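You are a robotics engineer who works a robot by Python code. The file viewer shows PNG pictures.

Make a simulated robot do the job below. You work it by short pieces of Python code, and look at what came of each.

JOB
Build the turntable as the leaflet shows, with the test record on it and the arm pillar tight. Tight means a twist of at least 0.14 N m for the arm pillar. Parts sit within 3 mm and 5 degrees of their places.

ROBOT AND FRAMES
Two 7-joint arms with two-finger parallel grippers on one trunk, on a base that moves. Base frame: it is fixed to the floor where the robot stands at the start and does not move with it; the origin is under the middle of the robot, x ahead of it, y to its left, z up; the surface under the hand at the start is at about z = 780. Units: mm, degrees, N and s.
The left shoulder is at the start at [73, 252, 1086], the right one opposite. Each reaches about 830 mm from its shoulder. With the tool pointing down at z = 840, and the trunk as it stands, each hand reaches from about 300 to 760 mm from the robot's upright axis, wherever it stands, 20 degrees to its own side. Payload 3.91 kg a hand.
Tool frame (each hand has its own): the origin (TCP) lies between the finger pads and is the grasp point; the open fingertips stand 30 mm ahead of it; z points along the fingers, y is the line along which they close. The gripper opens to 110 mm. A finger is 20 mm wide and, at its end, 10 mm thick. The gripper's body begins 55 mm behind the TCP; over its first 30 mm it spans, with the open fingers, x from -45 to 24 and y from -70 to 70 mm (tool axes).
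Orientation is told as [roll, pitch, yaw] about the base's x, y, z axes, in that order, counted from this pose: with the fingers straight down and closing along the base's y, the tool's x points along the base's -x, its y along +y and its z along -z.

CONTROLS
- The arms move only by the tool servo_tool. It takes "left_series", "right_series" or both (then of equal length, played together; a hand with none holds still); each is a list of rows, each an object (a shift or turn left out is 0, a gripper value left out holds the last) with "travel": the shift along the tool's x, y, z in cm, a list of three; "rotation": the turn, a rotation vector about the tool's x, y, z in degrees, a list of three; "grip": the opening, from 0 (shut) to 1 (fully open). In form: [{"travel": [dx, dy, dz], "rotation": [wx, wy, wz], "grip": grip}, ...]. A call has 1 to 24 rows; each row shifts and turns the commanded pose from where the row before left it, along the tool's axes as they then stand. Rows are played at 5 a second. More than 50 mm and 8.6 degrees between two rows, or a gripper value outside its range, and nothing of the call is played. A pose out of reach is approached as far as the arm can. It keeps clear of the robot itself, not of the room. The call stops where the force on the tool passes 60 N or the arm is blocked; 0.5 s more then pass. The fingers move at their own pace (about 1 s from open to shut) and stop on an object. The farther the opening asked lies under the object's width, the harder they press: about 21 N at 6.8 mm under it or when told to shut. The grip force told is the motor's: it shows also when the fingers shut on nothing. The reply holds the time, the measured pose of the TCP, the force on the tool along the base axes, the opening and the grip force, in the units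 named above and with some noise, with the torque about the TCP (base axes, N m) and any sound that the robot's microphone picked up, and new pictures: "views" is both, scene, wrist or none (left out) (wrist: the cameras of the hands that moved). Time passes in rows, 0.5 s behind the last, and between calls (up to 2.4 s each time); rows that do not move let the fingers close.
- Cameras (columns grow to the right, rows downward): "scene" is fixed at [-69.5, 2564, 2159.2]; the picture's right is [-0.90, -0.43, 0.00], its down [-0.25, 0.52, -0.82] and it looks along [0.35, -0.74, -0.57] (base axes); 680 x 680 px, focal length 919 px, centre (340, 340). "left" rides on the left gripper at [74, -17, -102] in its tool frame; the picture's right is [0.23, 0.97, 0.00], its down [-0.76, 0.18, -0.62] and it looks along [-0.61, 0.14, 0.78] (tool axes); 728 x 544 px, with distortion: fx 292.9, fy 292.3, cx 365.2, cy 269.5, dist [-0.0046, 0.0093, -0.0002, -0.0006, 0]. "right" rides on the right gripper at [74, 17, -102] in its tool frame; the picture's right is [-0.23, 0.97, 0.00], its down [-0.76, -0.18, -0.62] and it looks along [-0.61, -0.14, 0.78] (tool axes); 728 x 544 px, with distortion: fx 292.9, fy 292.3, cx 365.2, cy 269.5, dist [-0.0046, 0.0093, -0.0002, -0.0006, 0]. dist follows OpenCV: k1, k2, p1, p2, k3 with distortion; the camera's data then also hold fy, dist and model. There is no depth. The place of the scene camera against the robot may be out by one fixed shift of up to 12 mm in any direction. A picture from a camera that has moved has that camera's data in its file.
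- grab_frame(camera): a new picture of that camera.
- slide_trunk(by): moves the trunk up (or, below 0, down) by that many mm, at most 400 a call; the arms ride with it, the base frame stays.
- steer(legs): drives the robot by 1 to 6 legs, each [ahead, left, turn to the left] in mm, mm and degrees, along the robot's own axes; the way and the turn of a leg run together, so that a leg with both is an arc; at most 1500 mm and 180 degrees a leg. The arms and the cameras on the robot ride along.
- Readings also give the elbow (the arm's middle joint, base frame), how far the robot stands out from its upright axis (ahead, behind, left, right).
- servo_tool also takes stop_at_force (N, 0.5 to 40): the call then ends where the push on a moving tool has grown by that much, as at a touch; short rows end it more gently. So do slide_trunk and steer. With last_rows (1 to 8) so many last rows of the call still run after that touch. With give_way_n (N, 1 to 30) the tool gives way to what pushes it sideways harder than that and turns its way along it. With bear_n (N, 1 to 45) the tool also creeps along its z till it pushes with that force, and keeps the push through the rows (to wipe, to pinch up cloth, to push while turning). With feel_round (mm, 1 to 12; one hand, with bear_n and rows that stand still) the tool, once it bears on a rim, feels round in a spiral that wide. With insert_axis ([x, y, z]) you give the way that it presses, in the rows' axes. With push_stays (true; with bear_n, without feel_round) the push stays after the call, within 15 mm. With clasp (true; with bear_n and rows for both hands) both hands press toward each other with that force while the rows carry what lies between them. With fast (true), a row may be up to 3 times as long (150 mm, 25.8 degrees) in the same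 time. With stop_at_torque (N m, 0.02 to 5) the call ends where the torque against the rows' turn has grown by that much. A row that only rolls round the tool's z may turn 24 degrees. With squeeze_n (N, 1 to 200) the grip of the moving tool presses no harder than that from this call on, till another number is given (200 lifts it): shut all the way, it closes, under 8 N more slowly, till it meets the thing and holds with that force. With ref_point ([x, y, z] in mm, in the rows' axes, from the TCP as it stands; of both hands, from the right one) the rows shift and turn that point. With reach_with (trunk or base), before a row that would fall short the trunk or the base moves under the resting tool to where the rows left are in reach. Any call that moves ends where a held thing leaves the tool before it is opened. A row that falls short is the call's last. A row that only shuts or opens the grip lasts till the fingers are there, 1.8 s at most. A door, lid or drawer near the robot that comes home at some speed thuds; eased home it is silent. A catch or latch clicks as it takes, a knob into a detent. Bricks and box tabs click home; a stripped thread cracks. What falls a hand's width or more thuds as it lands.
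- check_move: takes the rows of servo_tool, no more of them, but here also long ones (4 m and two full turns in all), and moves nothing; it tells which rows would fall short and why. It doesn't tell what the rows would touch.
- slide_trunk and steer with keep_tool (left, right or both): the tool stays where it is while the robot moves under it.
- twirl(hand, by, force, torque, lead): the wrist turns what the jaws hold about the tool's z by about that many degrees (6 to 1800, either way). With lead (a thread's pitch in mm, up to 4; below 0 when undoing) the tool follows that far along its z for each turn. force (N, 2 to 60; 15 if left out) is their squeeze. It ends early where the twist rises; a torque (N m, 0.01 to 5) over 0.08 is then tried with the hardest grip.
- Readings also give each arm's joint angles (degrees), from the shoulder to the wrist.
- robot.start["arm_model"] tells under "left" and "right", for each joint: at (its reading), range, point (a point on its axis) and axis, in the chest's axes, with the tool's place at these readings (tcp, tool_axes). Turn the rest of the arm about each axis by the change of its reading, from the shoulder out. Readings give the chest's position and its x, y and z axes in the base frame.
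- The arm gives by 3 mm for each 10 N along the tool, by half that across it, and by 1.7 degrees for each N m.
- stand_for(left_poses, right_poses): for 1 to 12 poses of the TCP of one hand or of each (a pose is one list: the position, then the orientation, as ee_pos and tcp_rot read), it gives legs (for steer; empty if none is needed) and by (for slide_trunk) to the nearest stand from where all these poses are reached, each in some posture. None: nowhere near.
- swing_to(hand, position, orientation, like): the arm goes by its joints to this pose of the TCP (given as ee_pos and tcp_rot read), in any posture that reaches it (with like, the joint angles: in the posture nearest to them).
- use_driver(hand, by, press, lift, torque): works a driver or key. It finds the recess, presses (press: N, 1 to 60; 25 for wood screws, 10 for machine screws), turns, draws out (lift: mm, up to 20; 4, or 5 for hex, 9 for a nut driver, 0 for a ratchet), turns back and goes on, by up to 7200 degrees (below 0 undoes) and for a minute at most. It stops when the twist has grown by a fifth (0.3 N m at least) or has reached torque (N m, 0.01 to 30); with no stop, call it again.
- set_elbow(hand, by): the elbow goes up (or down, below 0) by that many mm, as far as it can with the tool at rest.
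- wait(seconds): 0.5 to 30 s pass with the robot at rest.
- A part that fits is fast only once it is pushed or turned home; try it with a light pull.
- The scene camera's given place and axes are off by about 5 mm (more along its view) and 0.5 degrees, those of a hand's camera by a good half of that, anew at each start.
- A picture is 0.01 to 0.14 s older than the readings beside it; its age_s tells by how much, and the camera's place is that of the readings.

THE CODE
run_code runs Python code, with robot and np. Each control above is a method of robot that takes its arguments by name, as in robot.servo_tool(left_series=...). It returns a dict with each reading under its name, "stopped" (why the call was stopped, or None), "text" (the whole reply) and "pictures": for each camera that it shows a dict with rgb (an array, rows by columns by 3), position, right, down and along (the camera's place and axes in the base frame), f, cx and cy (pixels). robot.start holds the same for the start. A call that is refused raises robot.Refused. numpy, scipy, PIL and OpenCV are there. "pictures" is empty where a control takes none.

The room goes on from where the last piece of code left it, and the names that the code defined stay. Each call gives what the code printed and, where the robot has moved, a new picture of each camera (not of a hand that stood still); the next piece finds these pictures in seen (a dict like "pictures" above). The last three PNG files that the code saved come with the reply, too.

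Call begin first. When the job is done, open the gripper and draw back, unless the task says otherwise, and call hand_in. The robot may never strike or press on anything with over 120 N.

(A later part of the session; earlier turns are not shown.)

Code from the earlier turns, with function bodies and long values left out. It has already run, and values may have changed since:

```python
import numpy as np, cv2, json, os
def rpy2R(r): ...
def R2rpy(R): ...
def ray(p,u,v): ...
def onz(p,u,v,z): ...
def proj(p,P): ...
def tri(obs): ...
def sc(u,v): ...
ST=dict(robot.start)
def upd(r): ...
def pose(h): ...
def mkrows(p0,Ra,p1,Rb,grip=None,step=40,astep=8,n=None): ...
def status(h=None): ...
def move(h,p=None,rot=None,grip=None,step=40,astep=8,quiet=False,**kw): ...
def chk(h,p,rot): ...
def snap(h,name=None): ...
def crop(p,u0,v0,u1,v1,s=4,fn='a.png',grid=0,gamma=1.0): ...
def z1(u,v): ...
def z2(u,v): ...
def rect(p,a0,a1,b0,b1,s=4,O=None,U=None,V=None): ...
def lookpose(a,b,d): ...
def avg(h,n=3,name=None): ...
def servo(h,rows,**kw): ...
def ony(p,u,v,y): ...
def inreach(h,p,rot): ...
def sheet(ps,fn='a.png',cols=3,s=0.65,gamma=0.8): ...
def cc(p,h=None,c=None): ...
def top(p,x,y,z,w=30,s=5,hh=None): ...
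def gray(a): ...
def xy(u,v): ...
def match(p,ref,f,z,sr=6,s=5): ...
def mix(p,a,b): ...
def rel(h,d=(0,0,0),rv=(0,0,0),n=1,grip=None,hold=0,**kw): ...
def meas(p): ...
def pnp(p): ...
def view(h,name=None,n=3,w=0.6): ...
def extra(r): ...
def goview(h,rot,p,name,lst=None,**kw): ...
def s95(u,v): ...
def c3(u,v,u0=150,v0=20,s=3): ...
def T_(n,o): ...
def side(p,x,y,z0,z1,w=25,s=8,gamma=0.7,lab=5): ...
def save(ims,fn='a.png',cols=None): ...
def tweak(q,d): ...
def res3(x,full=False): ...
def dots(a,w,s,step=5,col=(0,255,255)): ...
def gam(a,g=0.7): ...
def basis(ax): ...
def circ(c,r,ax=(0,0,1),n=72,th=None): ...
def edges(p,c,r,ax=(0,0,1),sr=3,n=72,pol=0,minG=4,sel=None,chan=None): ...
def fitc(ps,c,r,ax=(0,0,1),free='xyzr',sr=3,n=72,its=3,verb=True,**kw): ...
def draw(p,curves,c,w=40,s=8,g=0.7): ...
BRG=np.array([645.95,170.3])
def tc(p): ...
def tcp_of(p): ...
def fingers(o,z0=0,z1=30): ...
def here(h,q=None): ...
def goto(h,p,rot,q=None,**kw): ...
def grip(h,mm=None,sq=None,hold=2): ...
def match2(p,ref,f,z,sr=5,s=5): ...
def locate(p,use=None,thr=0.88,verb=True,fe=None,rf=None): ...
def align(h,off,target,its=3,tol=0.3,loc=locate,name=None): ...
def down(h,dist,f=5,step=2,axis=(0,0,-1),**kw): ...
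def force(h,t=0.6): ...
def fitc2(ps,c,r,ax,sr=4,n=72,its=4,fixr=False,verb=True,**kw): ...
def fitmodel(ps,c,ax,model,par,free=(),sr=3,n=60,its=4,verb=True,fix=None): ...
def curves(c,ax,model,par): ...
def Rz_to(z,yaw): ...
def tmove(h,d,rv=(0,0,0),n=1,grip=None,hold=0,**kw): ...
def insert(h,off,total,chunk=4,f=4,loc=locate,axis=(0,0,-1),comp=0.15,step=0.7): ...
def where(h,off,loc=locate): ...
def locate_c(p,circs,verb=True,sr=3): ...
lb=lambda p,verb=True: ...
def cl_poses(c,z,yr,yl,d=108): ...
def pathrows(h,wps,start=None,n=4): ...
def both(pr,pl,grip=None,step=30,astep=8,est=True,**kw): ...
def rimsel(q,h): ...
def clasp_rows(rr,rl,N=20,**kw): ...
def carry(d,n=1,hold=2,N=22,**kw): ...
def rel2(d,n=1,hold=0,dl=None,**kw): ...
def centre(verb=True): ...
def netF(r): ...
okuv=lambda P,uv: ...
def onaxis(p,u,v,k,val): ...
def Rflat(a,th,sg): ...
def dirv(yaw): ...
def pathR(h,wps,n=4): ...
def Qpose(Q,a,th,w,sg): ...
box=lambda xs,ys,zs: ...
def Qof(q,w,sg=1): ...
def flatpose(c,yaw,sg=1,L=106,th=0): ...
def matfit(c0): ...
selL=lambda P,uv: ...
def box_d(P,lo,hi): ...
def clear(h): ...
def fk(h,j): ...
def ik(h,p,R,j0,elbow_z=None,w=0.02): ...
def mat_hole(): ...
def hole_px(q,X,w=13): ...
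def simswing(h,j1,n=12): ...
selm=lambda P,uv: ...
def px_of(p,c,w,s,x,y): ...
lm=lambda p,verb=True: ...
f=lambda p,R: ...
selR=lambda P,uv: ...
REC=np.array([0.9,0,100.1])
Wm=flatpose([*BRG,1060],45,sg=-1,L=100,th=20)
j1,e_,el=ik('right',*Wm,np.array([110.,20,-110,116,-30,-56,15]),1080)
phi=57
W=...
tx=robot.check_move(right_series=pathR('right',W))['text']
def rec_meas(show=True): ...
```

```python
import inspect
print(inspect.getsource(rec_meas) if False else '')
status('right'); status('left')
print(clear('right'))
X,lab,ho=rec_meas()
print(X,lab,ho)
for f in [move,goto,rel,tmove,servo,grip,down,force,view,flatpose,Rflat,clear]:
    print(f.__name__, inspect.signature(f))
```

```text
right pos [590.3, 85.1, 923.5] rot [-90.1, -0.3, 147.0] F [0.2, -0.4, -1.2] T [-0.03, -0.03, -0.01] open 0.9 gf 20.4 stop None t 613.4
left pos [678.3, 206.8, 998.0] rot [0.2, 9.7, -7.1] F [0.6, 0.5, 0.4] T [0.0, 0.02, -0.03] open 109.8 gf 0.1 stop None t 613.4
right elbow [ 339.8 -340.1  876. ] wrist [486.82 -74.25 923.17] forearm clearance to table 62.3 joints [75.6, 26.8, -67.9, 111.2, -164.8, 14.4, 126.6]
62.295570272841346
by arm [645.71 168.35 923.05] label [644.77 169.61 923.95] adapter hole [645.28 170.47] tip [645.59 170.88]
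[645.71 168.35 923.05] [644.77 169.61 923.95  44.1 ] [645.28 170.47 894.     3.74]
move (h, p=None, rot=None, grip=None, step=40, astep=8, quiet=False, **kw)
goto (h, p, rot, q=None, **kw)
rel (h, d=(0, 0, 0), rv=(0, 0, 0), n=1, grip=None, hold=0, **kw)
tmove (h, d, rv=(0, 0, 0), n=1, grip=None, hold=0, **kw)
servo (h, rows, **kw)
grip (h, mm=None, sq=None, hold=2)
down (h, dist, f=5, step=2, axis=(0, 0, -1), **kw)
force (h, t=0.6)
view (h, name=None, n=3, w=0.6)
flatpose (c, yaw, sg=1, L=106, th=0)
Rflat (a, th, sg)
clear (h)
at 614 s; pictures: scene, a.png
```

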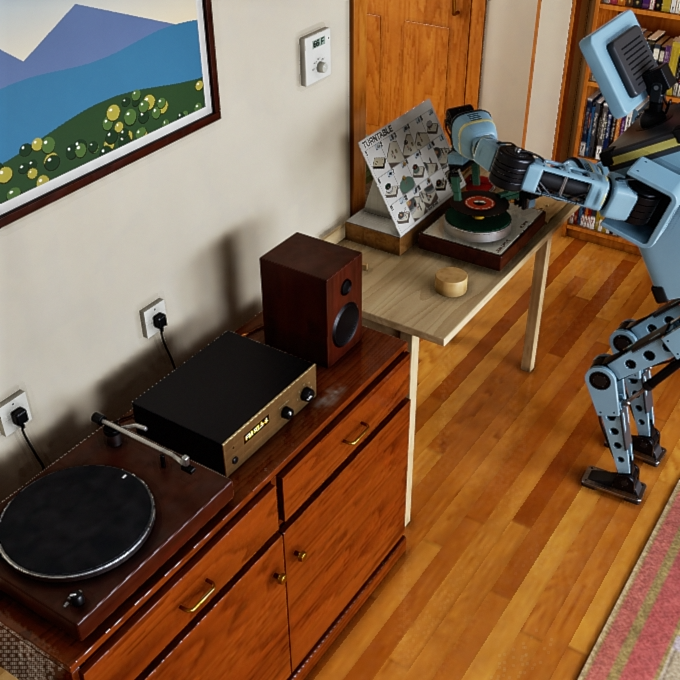

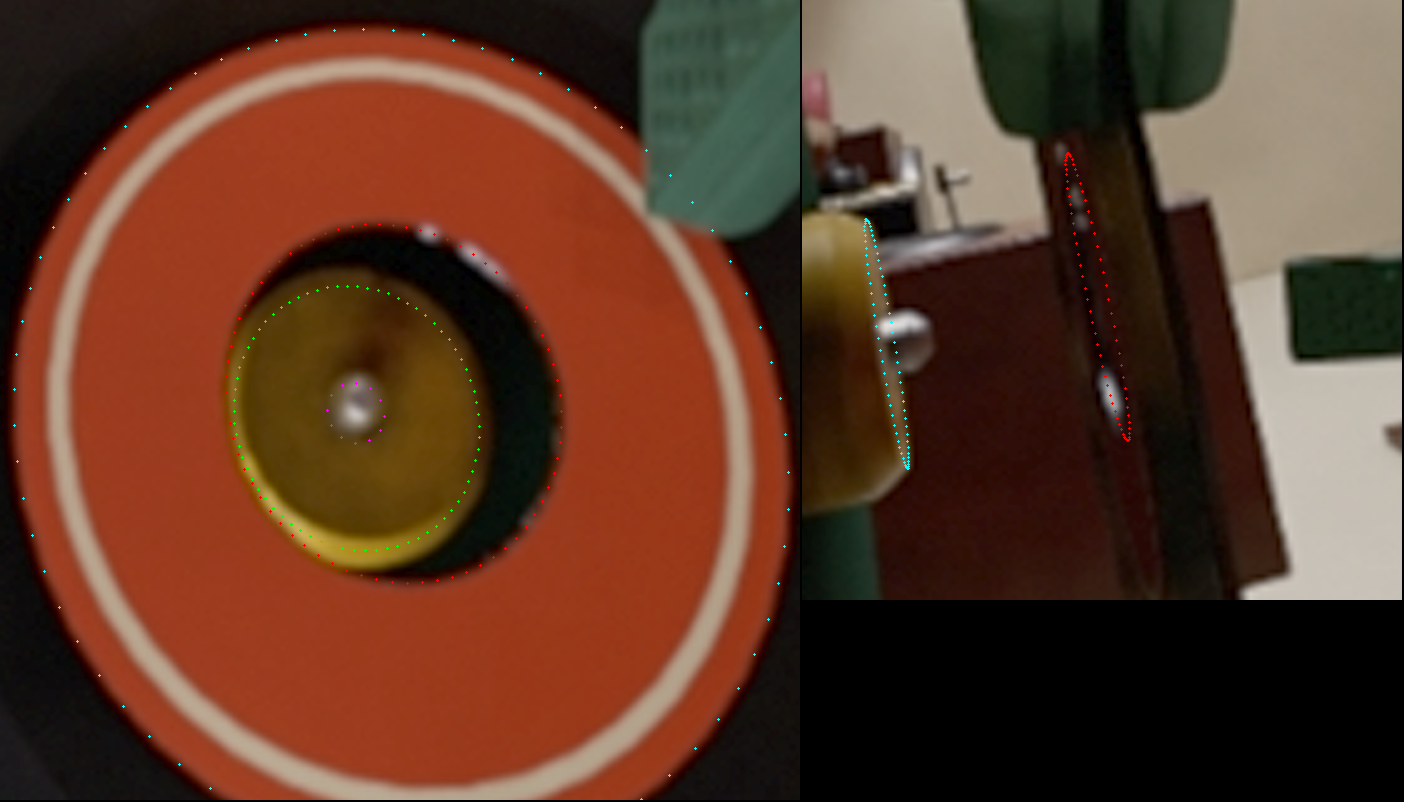

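```python
r=rel('right',(0.6,1.0,-19),n=6,hold=2,stop_at_force=5)
print(clear('right'))
X,lab,ho=rec_meas()
print(ST['right']['ee_pos'] if 'ee_pos' in ST['right'] else ST['right'].keys())
```

```text
right elbow [ 324.8 -325.3  855.3] wrist [488.72 -70.45 903.87] forearm clearance to table 47.0 joints [70.4, 24.8, -63.9, 109.1, -153.3, 13.5, 110.3]
46.98794308553521
by arm [647.46 171.22 904.07] label [646.07 171.44 904.97] adapter hole [645.37 170.39] tip [646.54 170.43]
Traceback (most recent call last):
  File "code105", line 4, in <module>
    print(ST['right']['ee_pos'] if 'ee_pos' in ST['right'] else ST['right'].keys())
                                               ~~^^^^^^^^^
KeyError: 'right'
at 616 s; pictures: scene, right, a.png
```

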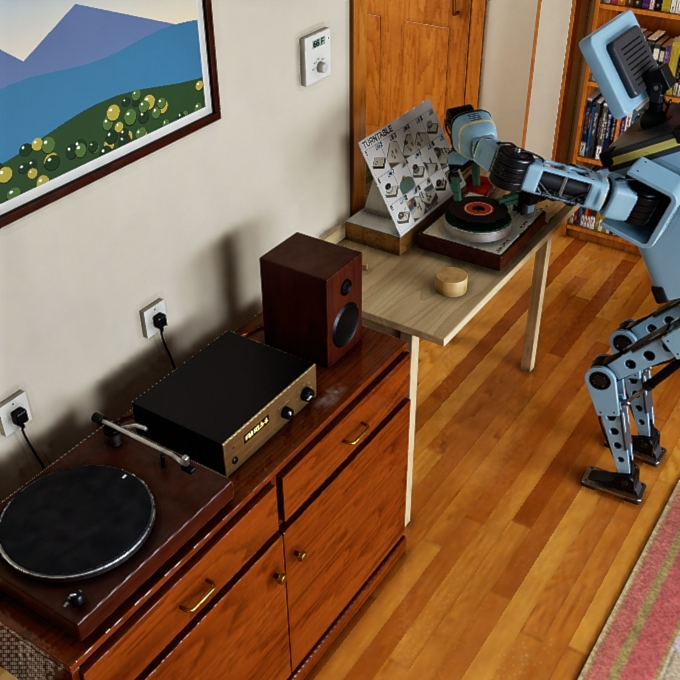

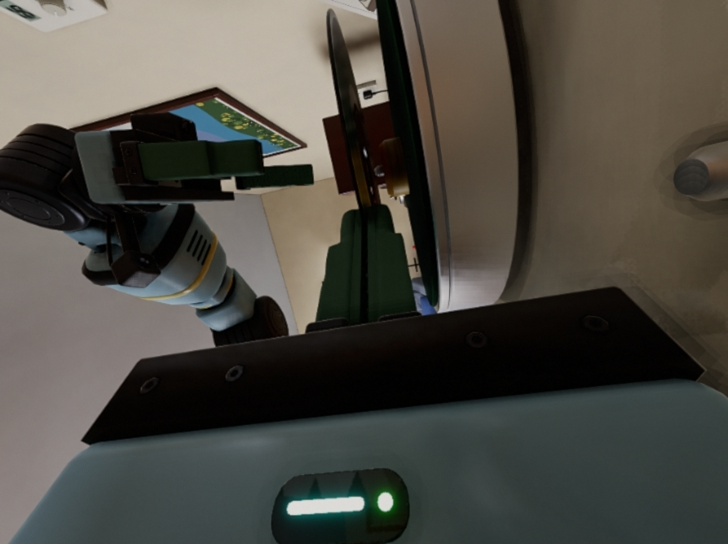

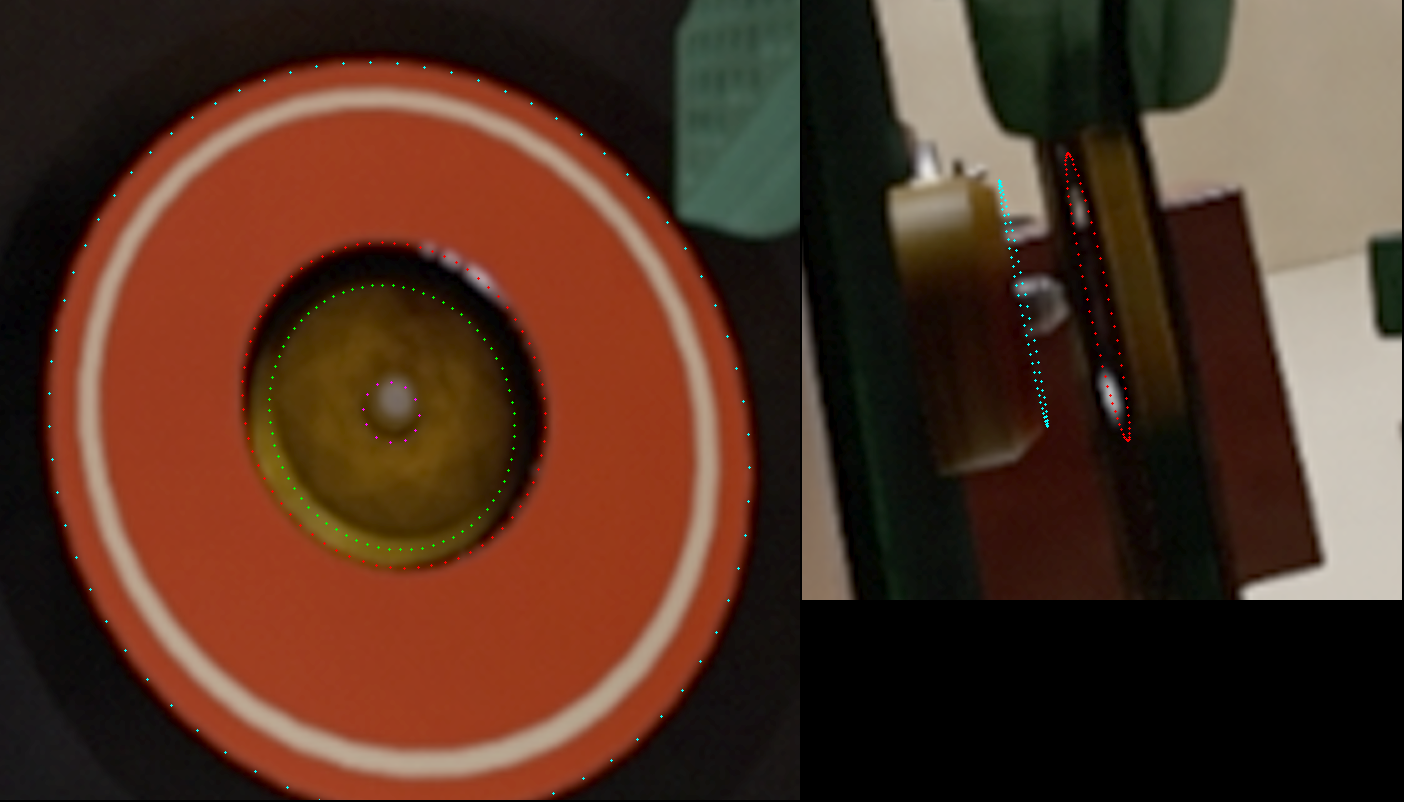

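```python
d57=np.array(dirv(57)); ax=np.cross([0,0,1],d57)
r=rel('right',(-0.5,-0.8,-5),rv=tuple(4*ax),n=4,hold=2,ref_point=[float(v) for v in REC],stop_at_force=5)
status('right')
print(clear('right'))
X,lab,ho=rec_meas()
```

```text
right pos [592.9, 86.8, 906.8] rot [-86.4, -0.2, 147.0] F [0.4, -1.2, -0.8] T [-0.04, 0.03, 0.01] open 0.9 gf 21.4 stop None t 617.7
right elbow [ 325.4 -324.   855.8] wrist [489.66 -72.26 918.73] forearm clearance to table 52.9 joints [70.3, 24.3, -61.7, 110.6, -146.3, 19.7, 103.7]
52.871605968724026
by arm [647.63 169.34 900.07] label [645.85 169.61 900.97] adapter hole [645.72 170.52] tip [645.83 170.7 ]
at 618 s; pictures: scene, right, a.png
```

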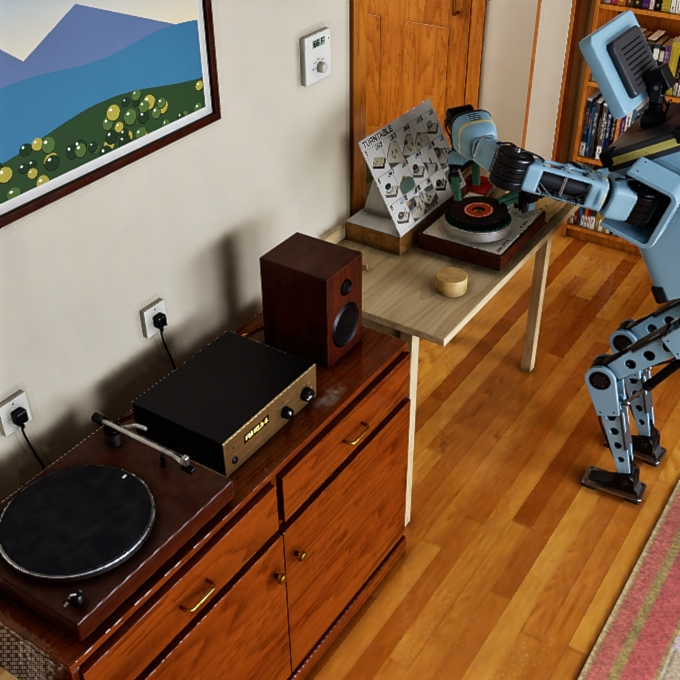

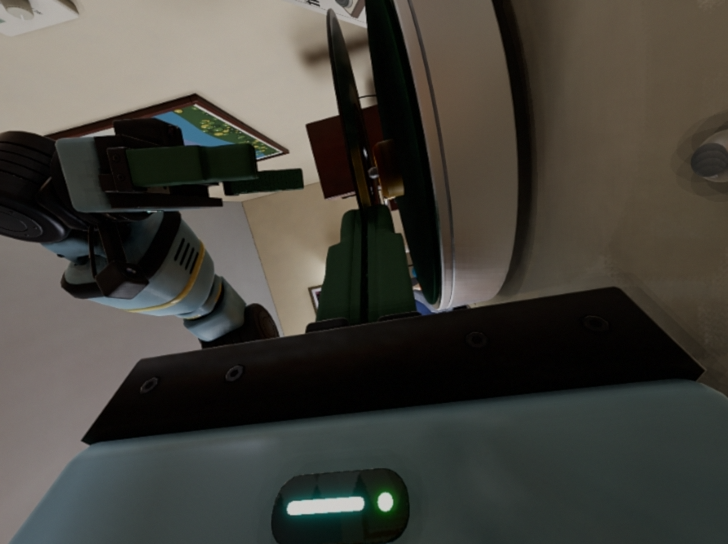

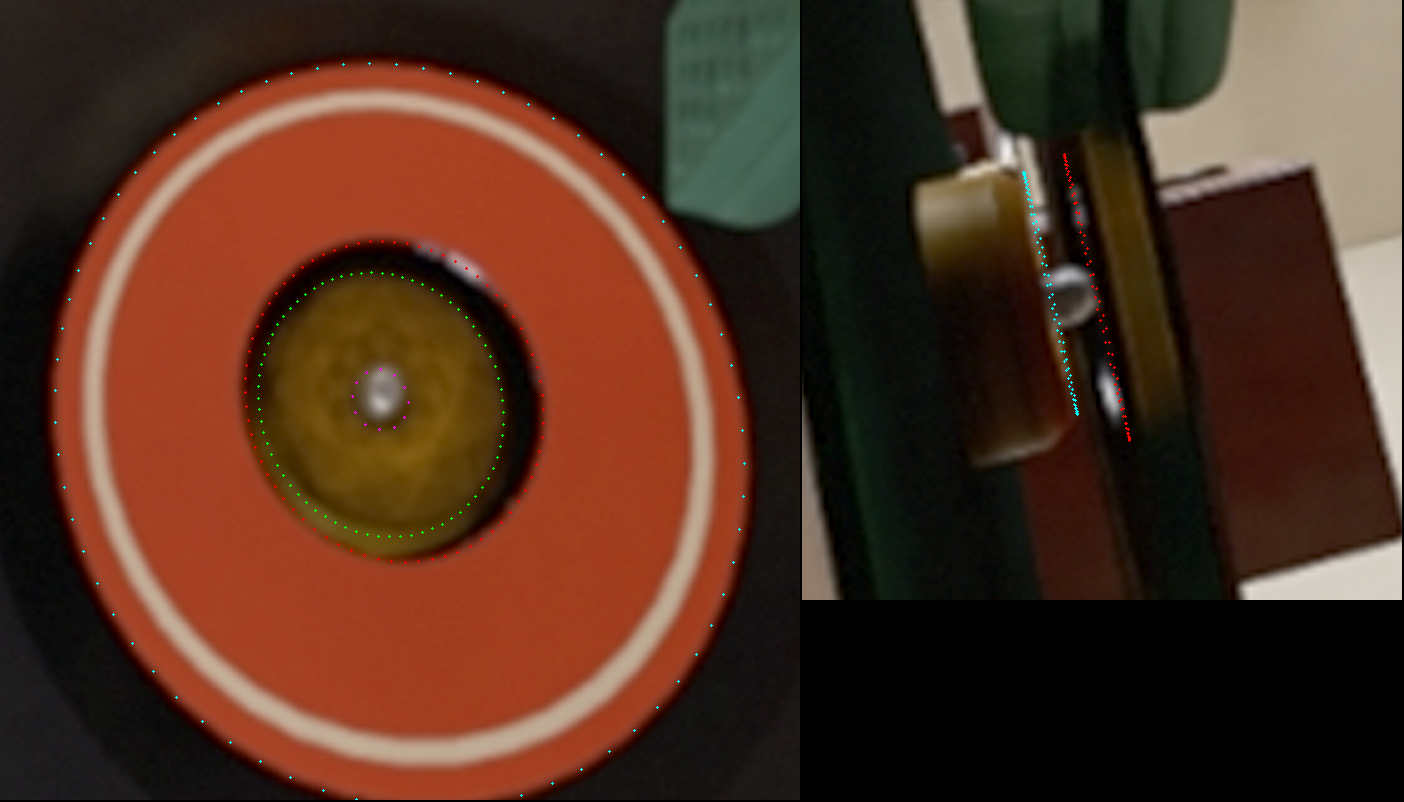

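```python
F0r=force('right',1)
print(F0r)
r=rel('right',(-0.1,0.6,-6.5),n=6,hold=3,stop_at_force=4)
status('right'); print(force('right',0.8))
X,lab,ho=rec_meas()
import shutil; shutil.copy('a.png','b.png')
r=rel('right',(0,0,-3.5),n=4,hold=3,stop_at_force=4)
status('right'); print(force('right',0.8))
X,lab,ho=rec_meas()
```

```text
(array([ 0.04, -0.07, -0.2 ]), array([0.01, 0.03, 0.01]))
right pos [591.5, 88.0, 901.1] rot [-86.4, -0.2, 147.0] F [0.4, 0.5, -0.7] T [-0.03, 0.04, 0.0] open 0.9 gf 21.0 stop None t 621.3
(array([ 0.2 , -0.13, -0.65]), array([-0.04,  0.02,  0.05]))
by arm [646.98 171.01 893.85] label [645.38 170.79 894.75] adapter hole [645.83 170.45] tip [645.63 170.81]
right pos [590.9, 87.3, 896.2] rot [-86.4, -0.2, 147.0] F [0.4, 0.5, -0.1] T [-0.01, 0.04, 0.01] open 0.9 gf 20.6 stop None t 624.3
(array([-0.06,  0.12, -0.62]), array([0.  , 0.05, 0.01]))
by arm [646.37 170.17 889.77] label [645.31 169.68 890.67] adapter hole [645.82 170.4 ] tip [645.6  170.77]
at 626 s; pictures: scene, right, b.png, a.png
```

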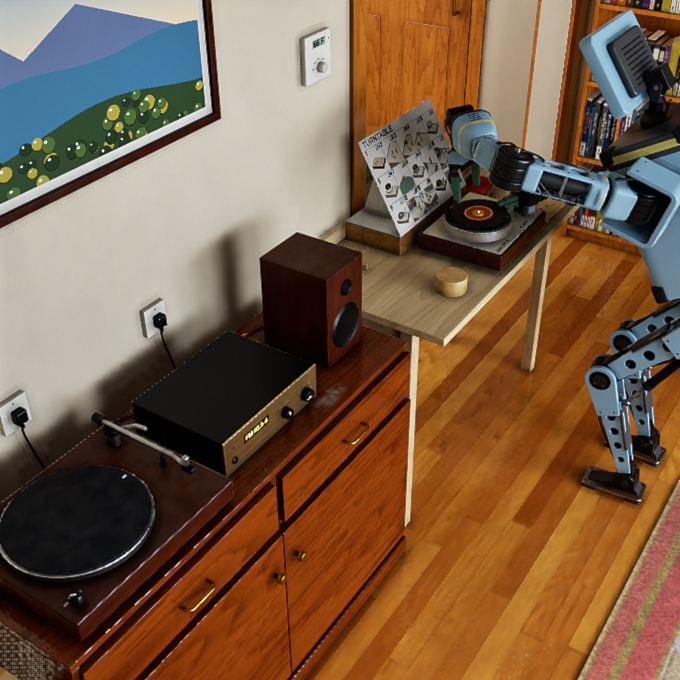

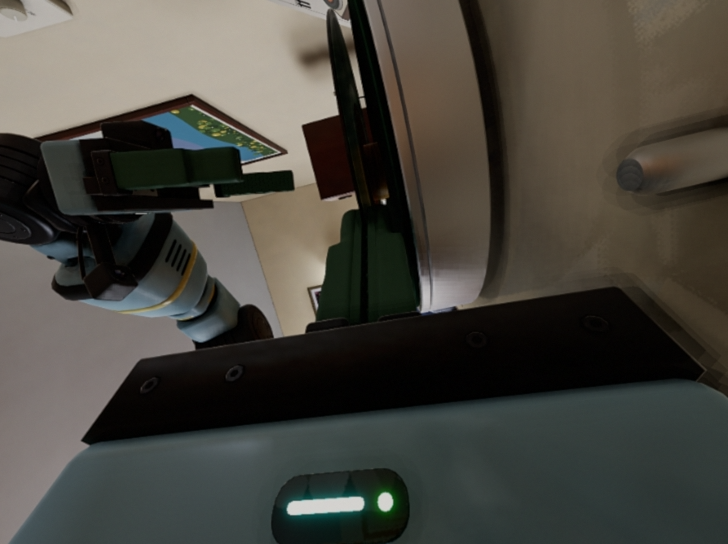

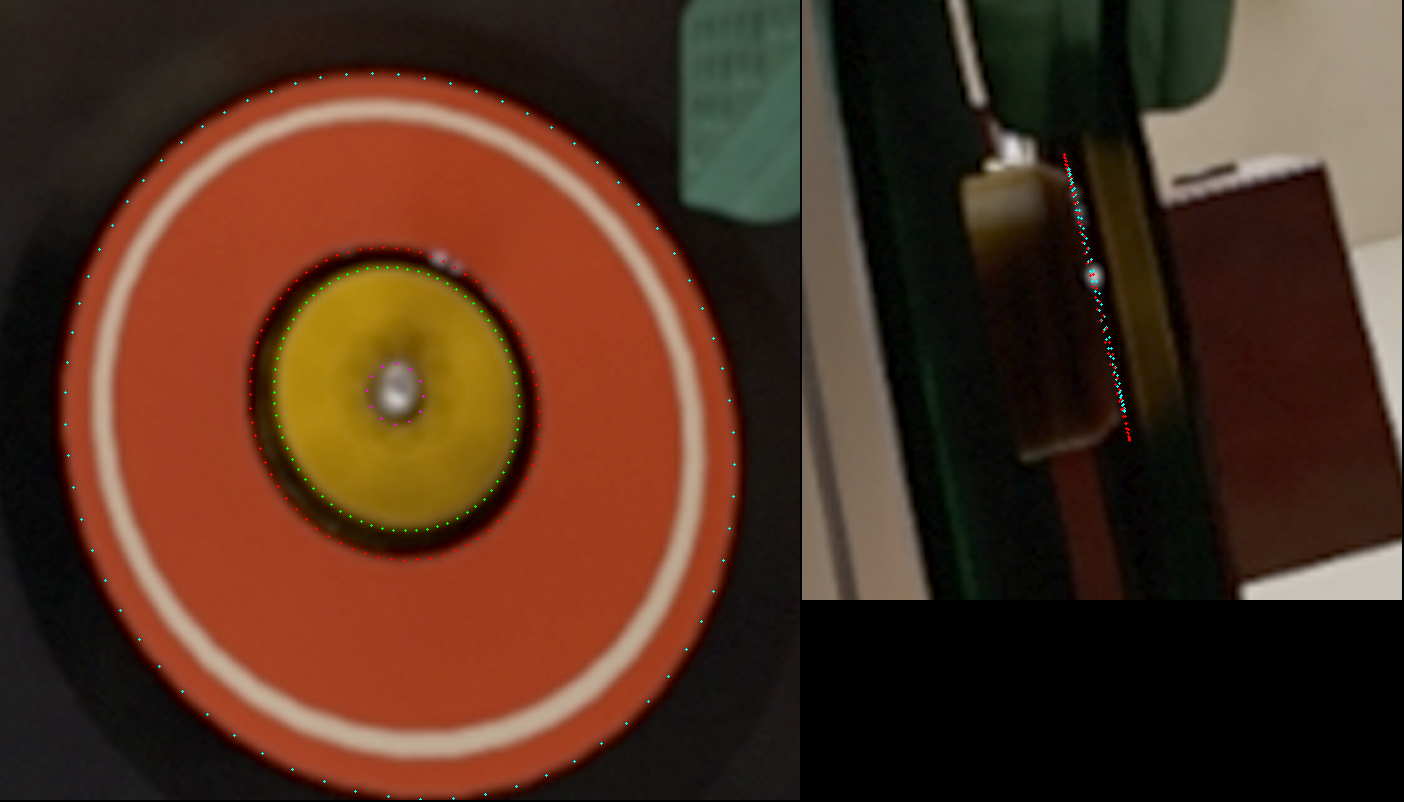

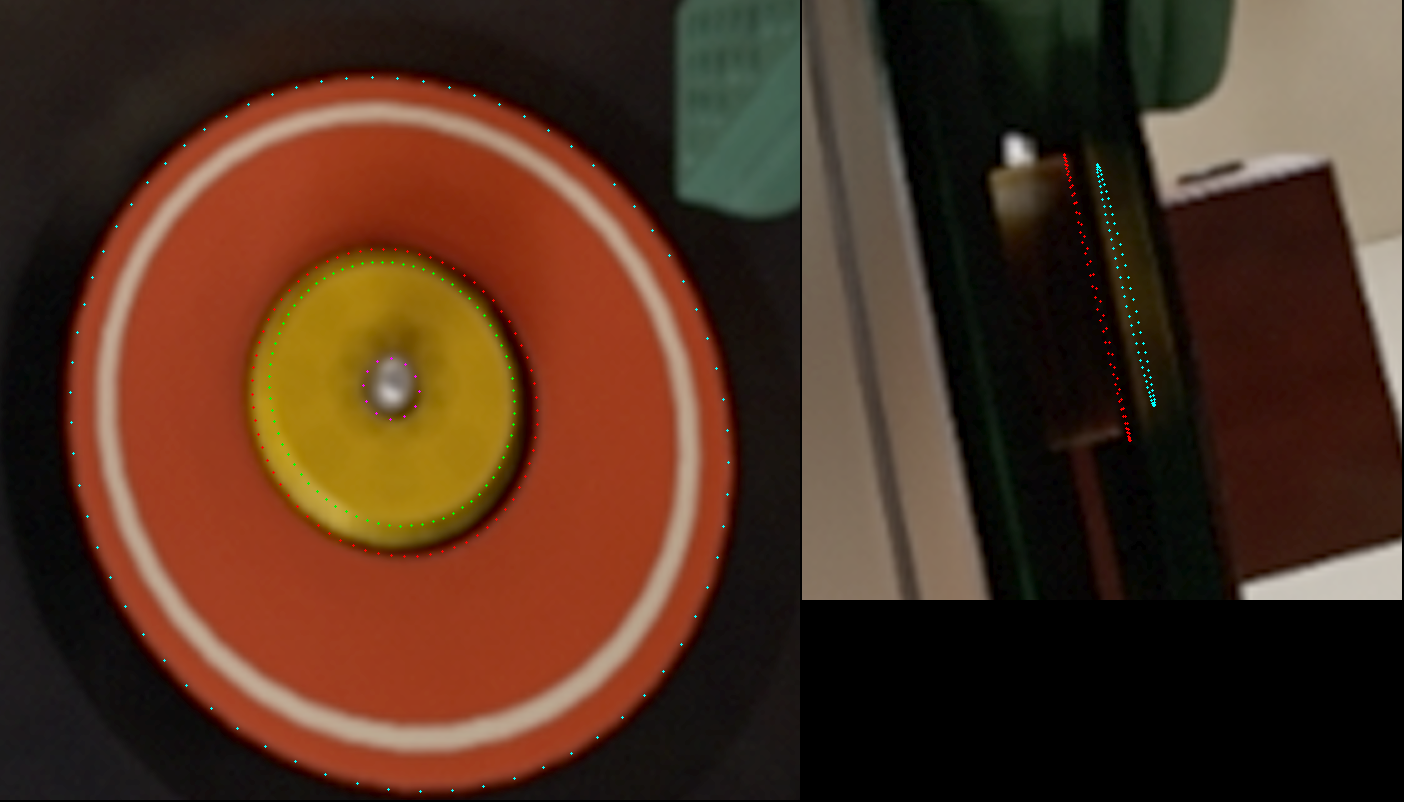

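```python
r=rel('right',(0.1,0.3,-1.0),n=2,hold=2,stop_at_force=4)
print(force('right',0.8))
grip('right',6.5)
status('right'); print(force('right',0.8))
X,lab,ho=rec_meas()
```

```text
(array([ 0.28, -0.01, -0.25]), array([-0.04,  0.01, -0.01]))
right pos [592.0, 87.5, 896.2] rot [-86.4, -0.2, 147.0] F [0.6, 0.0, -0.1] T [0.01, 0.0, -0.01] open 5.8 gf 0.1 stop None t 628.5
right pos [592.0, 87.5, 896.2] rot [-86.4, -0.2, 147.0] F [0.6, 0.0, -0.1] T [0.01, 0.0, -0.01] open 5.8 gf 0.1 stop None t 628.5
(array([ 0.27,  0.35, -0.13]), array([ 0.04,  0.  , -0.02]))
by arm [647.48 170.37 889.57] label [646.66 170.68 890.47] adapter hole [646.07 170.7 ] tip [645.53 170.81]
at 630 s; pictures: scene, right, a.png
```

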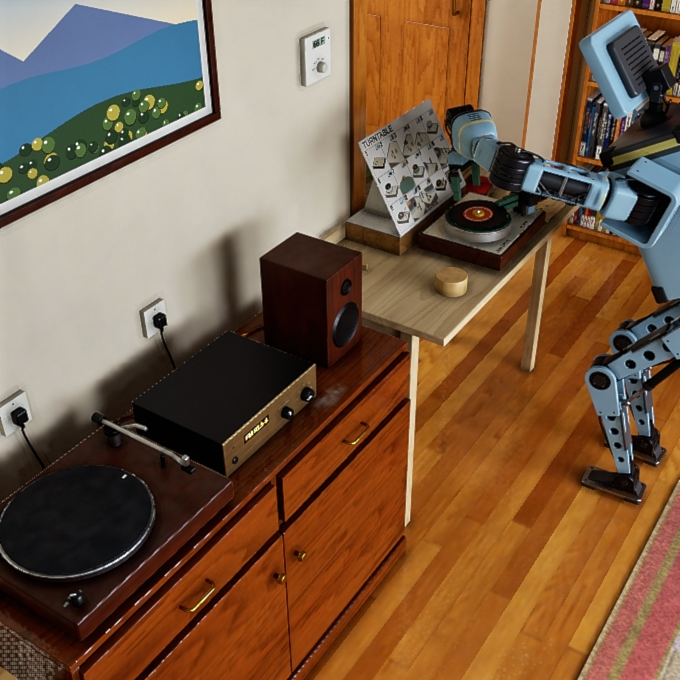

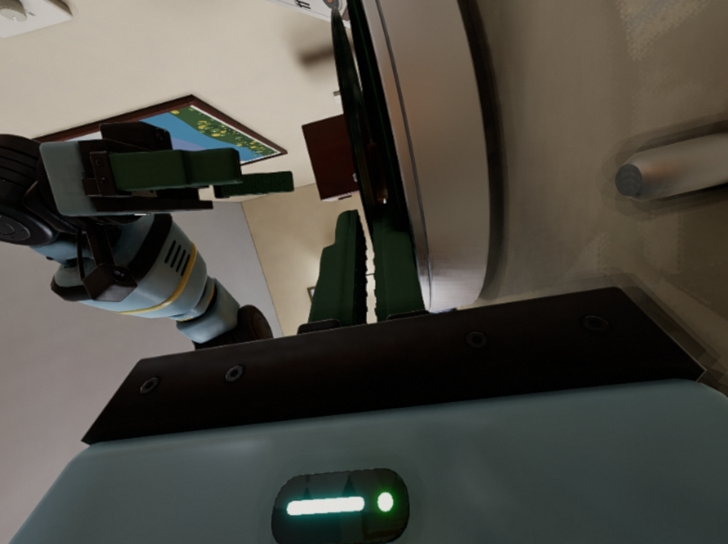

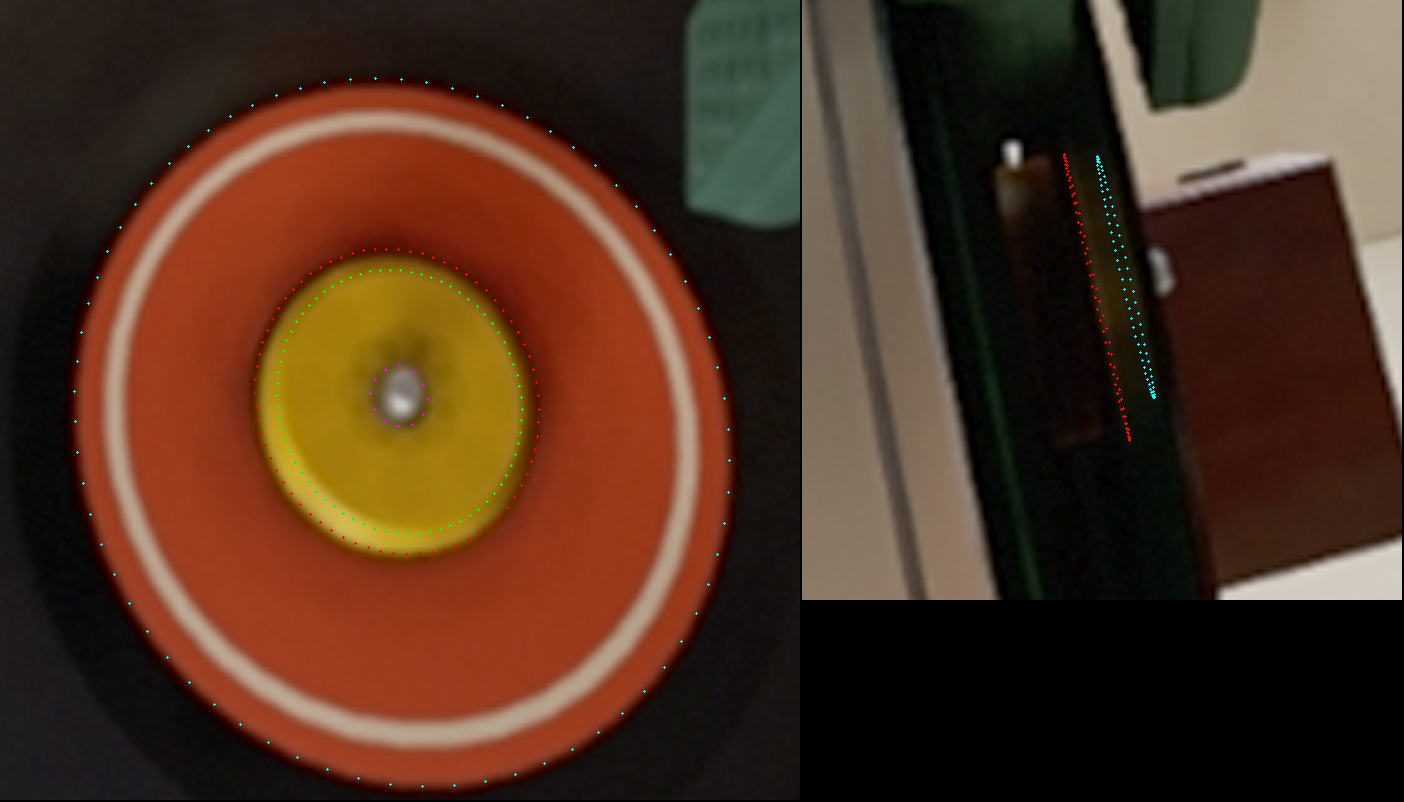

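```python
r=rel('right',tuple(-30*d57),n=15,hold=2,stop_at_force=4)
status('right'); extra(r)
pL=view('left','recL'); pR=view('right','recR')
save([draw(pL,[circ([BRG[0],BRG[1],882.1],87.3),circ([BRG[0],BRG[1],882.1],44.1),circ([BRG[0],BRG[1],894],16.3)],[BRG[0],BRG[1],882],150,3), draw(pR,[circ([BRG[0],BRG[1],882.1],87.3)],[BRG[0],BRG[1],882],110,4)],'a.png',2)
```

```text
right pos [576.2, 62.9, 896.1] rot [-86.4, -0.2, 146.9] F [-0.1, 0.0, -0.8] T [-0.02, -0.01, 0.03] open 5.4 gf 0.1 stop None t 633.5
at 635 s; pictures: scene, right, a.png
```

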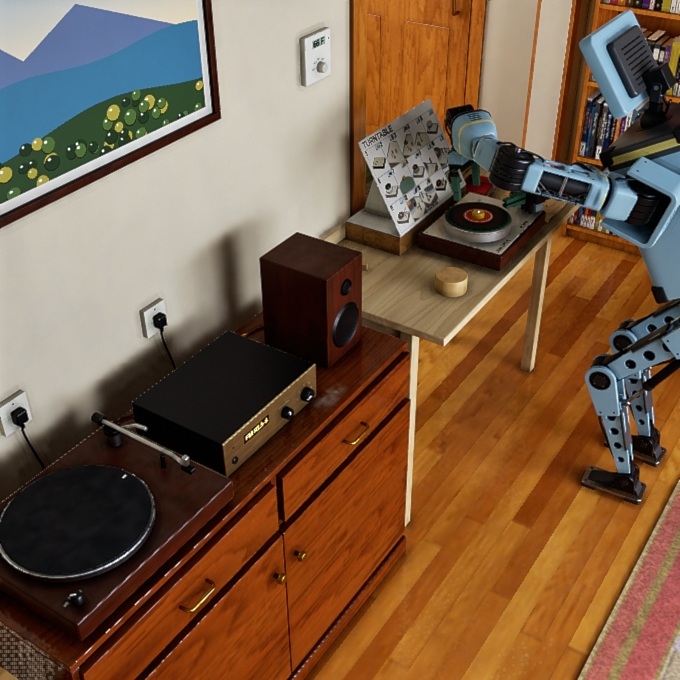

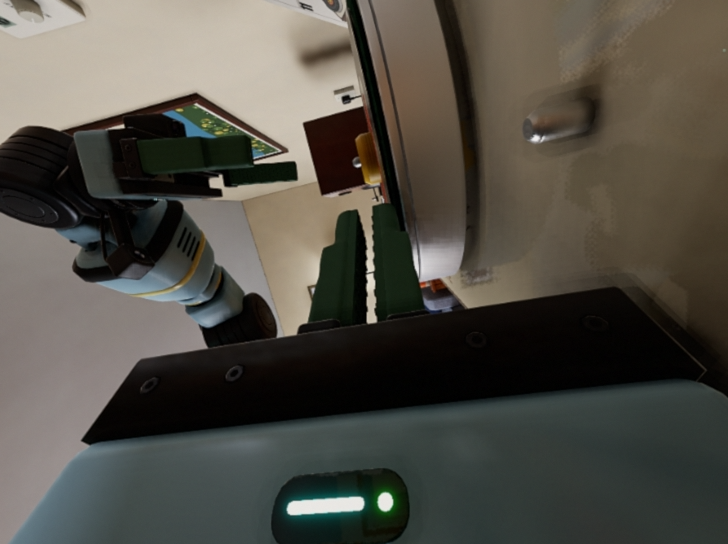

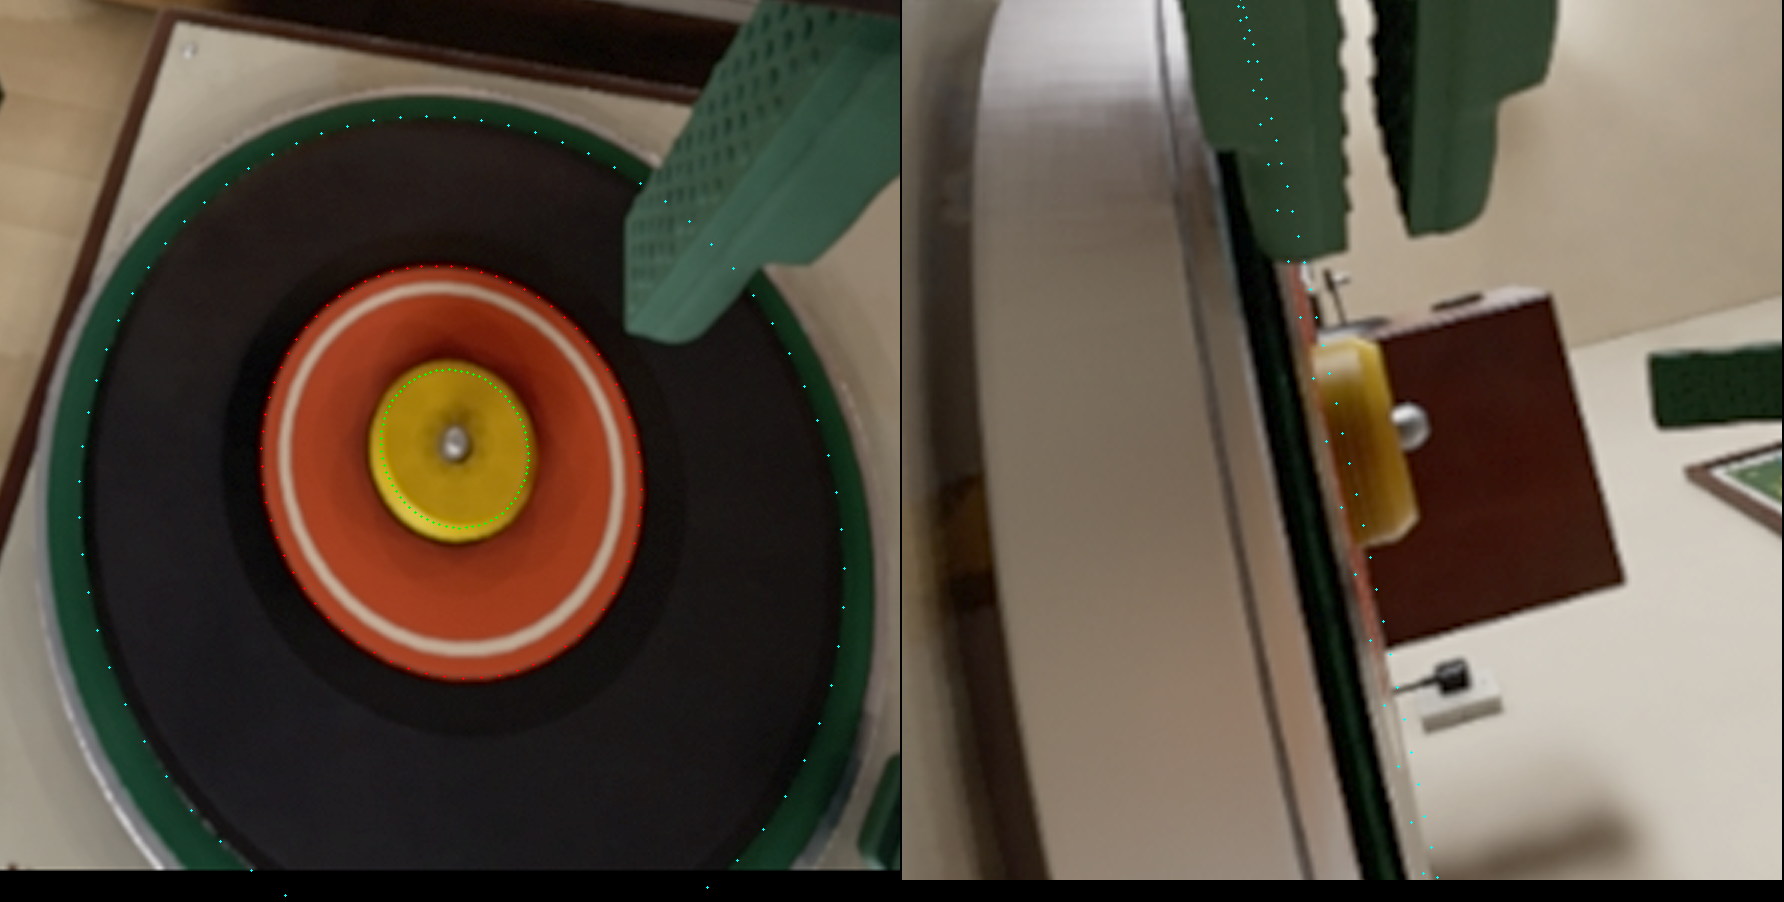

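```python
r=rel('left',(-30,0,70),n=4)
r=rel('right',(-10*d57[0],-10*d57[1],40),n=4,stop_at_force=8)
print(clear('right'))
r=rel('right',(0,0,60),n=3)
print(clear('right')); status('right'); status('left')
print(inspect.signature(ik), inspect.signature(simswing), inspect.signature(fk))
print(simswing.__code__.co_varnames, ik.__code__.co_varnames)
print({k:v for k,v in ST.items() if k not in('text','pictures')})
```

```text
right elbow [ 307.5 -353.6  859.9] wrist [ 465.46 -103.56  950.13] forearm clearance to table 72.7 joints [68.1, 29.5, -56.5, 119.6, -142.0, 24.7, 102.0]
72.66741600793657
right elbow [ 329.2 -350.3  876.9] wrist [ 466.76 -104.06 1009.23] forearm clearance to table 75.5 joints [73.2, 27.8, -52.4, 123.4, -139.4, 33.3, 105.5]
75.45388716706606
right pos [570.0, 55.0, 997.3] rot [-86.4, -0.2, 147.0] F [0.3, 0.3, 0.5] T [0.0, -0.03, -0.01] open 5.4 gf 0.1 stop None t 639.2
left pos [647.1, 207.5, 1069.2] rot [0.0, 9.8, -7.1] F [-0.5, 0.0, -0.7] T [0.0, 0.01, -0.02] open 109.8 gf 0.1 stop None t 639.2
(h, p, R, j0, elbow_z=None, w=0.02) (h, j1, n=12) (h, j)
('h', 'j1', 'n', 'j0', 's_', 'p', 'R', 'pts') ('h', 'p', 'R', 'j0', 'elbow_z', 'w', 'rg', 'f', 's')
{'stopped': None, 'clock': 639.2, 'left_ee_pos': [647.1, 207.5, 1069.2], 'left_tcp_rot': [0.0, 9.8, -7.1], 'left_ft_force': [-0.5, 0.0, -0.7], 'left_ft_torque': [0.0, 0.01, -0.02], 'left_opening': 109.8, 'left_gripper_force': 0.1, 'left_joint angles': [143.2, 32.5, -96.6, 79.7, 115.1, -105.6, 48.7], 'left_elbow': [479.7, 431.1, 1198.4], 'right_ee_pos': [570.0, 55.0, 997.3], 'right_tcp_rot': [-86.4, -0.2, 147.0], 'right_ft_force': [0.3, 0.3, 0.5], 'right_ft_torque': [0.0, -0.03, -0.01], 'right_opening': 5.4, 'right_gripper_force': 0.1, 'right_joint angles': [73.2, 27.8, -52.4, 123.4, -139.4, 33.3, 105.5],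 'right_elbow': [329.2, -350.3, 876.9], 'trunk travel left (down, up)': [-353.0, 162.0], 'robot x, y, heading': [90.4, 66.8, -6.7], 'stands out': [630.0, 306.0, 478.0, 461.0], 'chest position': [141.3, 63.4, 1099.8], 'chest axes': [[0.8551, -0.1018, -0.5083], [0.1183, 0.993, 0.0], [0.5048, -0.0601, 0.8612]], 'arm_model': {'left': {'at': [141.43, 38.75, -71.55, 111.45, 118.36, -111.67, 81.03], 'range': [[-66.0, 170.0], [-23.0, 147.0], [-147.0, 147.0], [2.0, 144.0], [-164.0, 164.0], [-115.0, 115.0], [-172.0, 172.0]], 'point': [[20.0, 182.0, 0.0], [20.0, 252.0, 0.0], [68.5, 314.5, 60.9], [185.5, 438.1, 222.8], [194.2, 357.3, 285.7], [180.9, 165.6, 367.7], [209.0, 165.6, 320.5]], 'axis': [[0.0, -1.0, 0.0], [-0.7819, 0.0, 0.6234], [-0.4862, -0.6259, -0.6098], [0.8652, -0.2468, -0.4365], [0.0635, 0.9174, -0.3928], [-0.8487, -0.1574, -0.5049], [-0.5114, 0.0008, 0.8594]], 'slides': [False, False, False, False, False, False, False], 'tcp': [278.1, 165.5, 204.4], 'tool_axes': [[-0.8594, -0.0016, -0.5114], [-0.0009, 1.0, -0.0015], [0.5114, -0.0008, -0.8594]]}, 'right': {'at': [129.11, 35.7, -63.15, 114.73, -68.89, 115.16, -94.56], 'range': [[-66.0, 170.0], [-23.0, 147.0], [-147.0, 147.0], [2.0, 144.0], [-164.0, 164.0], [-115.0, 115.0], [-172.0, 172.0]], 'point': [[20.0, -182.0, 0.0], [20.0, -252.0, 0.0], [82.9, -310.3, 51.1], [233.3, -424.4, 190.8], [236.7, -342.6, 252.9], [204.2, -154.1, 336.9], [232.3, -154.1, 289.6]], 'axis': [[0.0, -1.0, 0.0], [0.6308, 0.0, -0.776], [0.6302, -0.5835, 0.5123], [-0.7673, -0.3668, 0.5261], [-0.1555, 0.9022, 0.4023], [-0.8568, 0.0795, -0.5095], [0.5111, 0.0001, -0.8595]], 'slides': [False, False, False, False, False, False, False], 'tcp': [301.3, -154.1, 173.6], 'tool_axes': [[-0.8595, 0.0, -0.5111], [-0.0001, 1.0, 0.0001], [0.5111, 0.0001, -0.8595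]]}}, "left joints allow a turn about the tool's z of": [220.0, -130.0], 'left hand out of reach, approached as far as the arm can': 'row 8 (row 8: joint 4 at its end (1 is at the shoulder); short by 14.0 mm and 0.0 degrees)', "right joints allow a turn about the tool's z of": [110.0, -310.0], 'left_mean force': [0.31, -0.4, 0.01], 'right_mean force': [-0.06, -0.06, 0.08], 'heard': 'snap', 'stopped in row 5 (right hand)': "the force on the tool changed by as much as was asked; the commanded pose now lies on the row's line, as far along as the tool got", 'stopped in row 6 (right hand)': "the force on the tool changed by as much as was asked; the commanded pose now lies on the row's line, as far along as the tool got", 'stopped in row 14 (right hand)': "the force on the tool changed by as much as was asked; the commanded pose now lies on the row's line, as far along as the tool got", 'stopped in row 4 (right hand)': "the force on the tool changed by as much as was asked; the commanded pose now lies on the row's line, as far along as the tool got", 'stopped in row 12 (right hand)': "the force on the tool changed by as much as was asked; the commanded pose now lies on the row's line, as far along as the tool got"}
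at 639 s; pictures: scene, right, left
```

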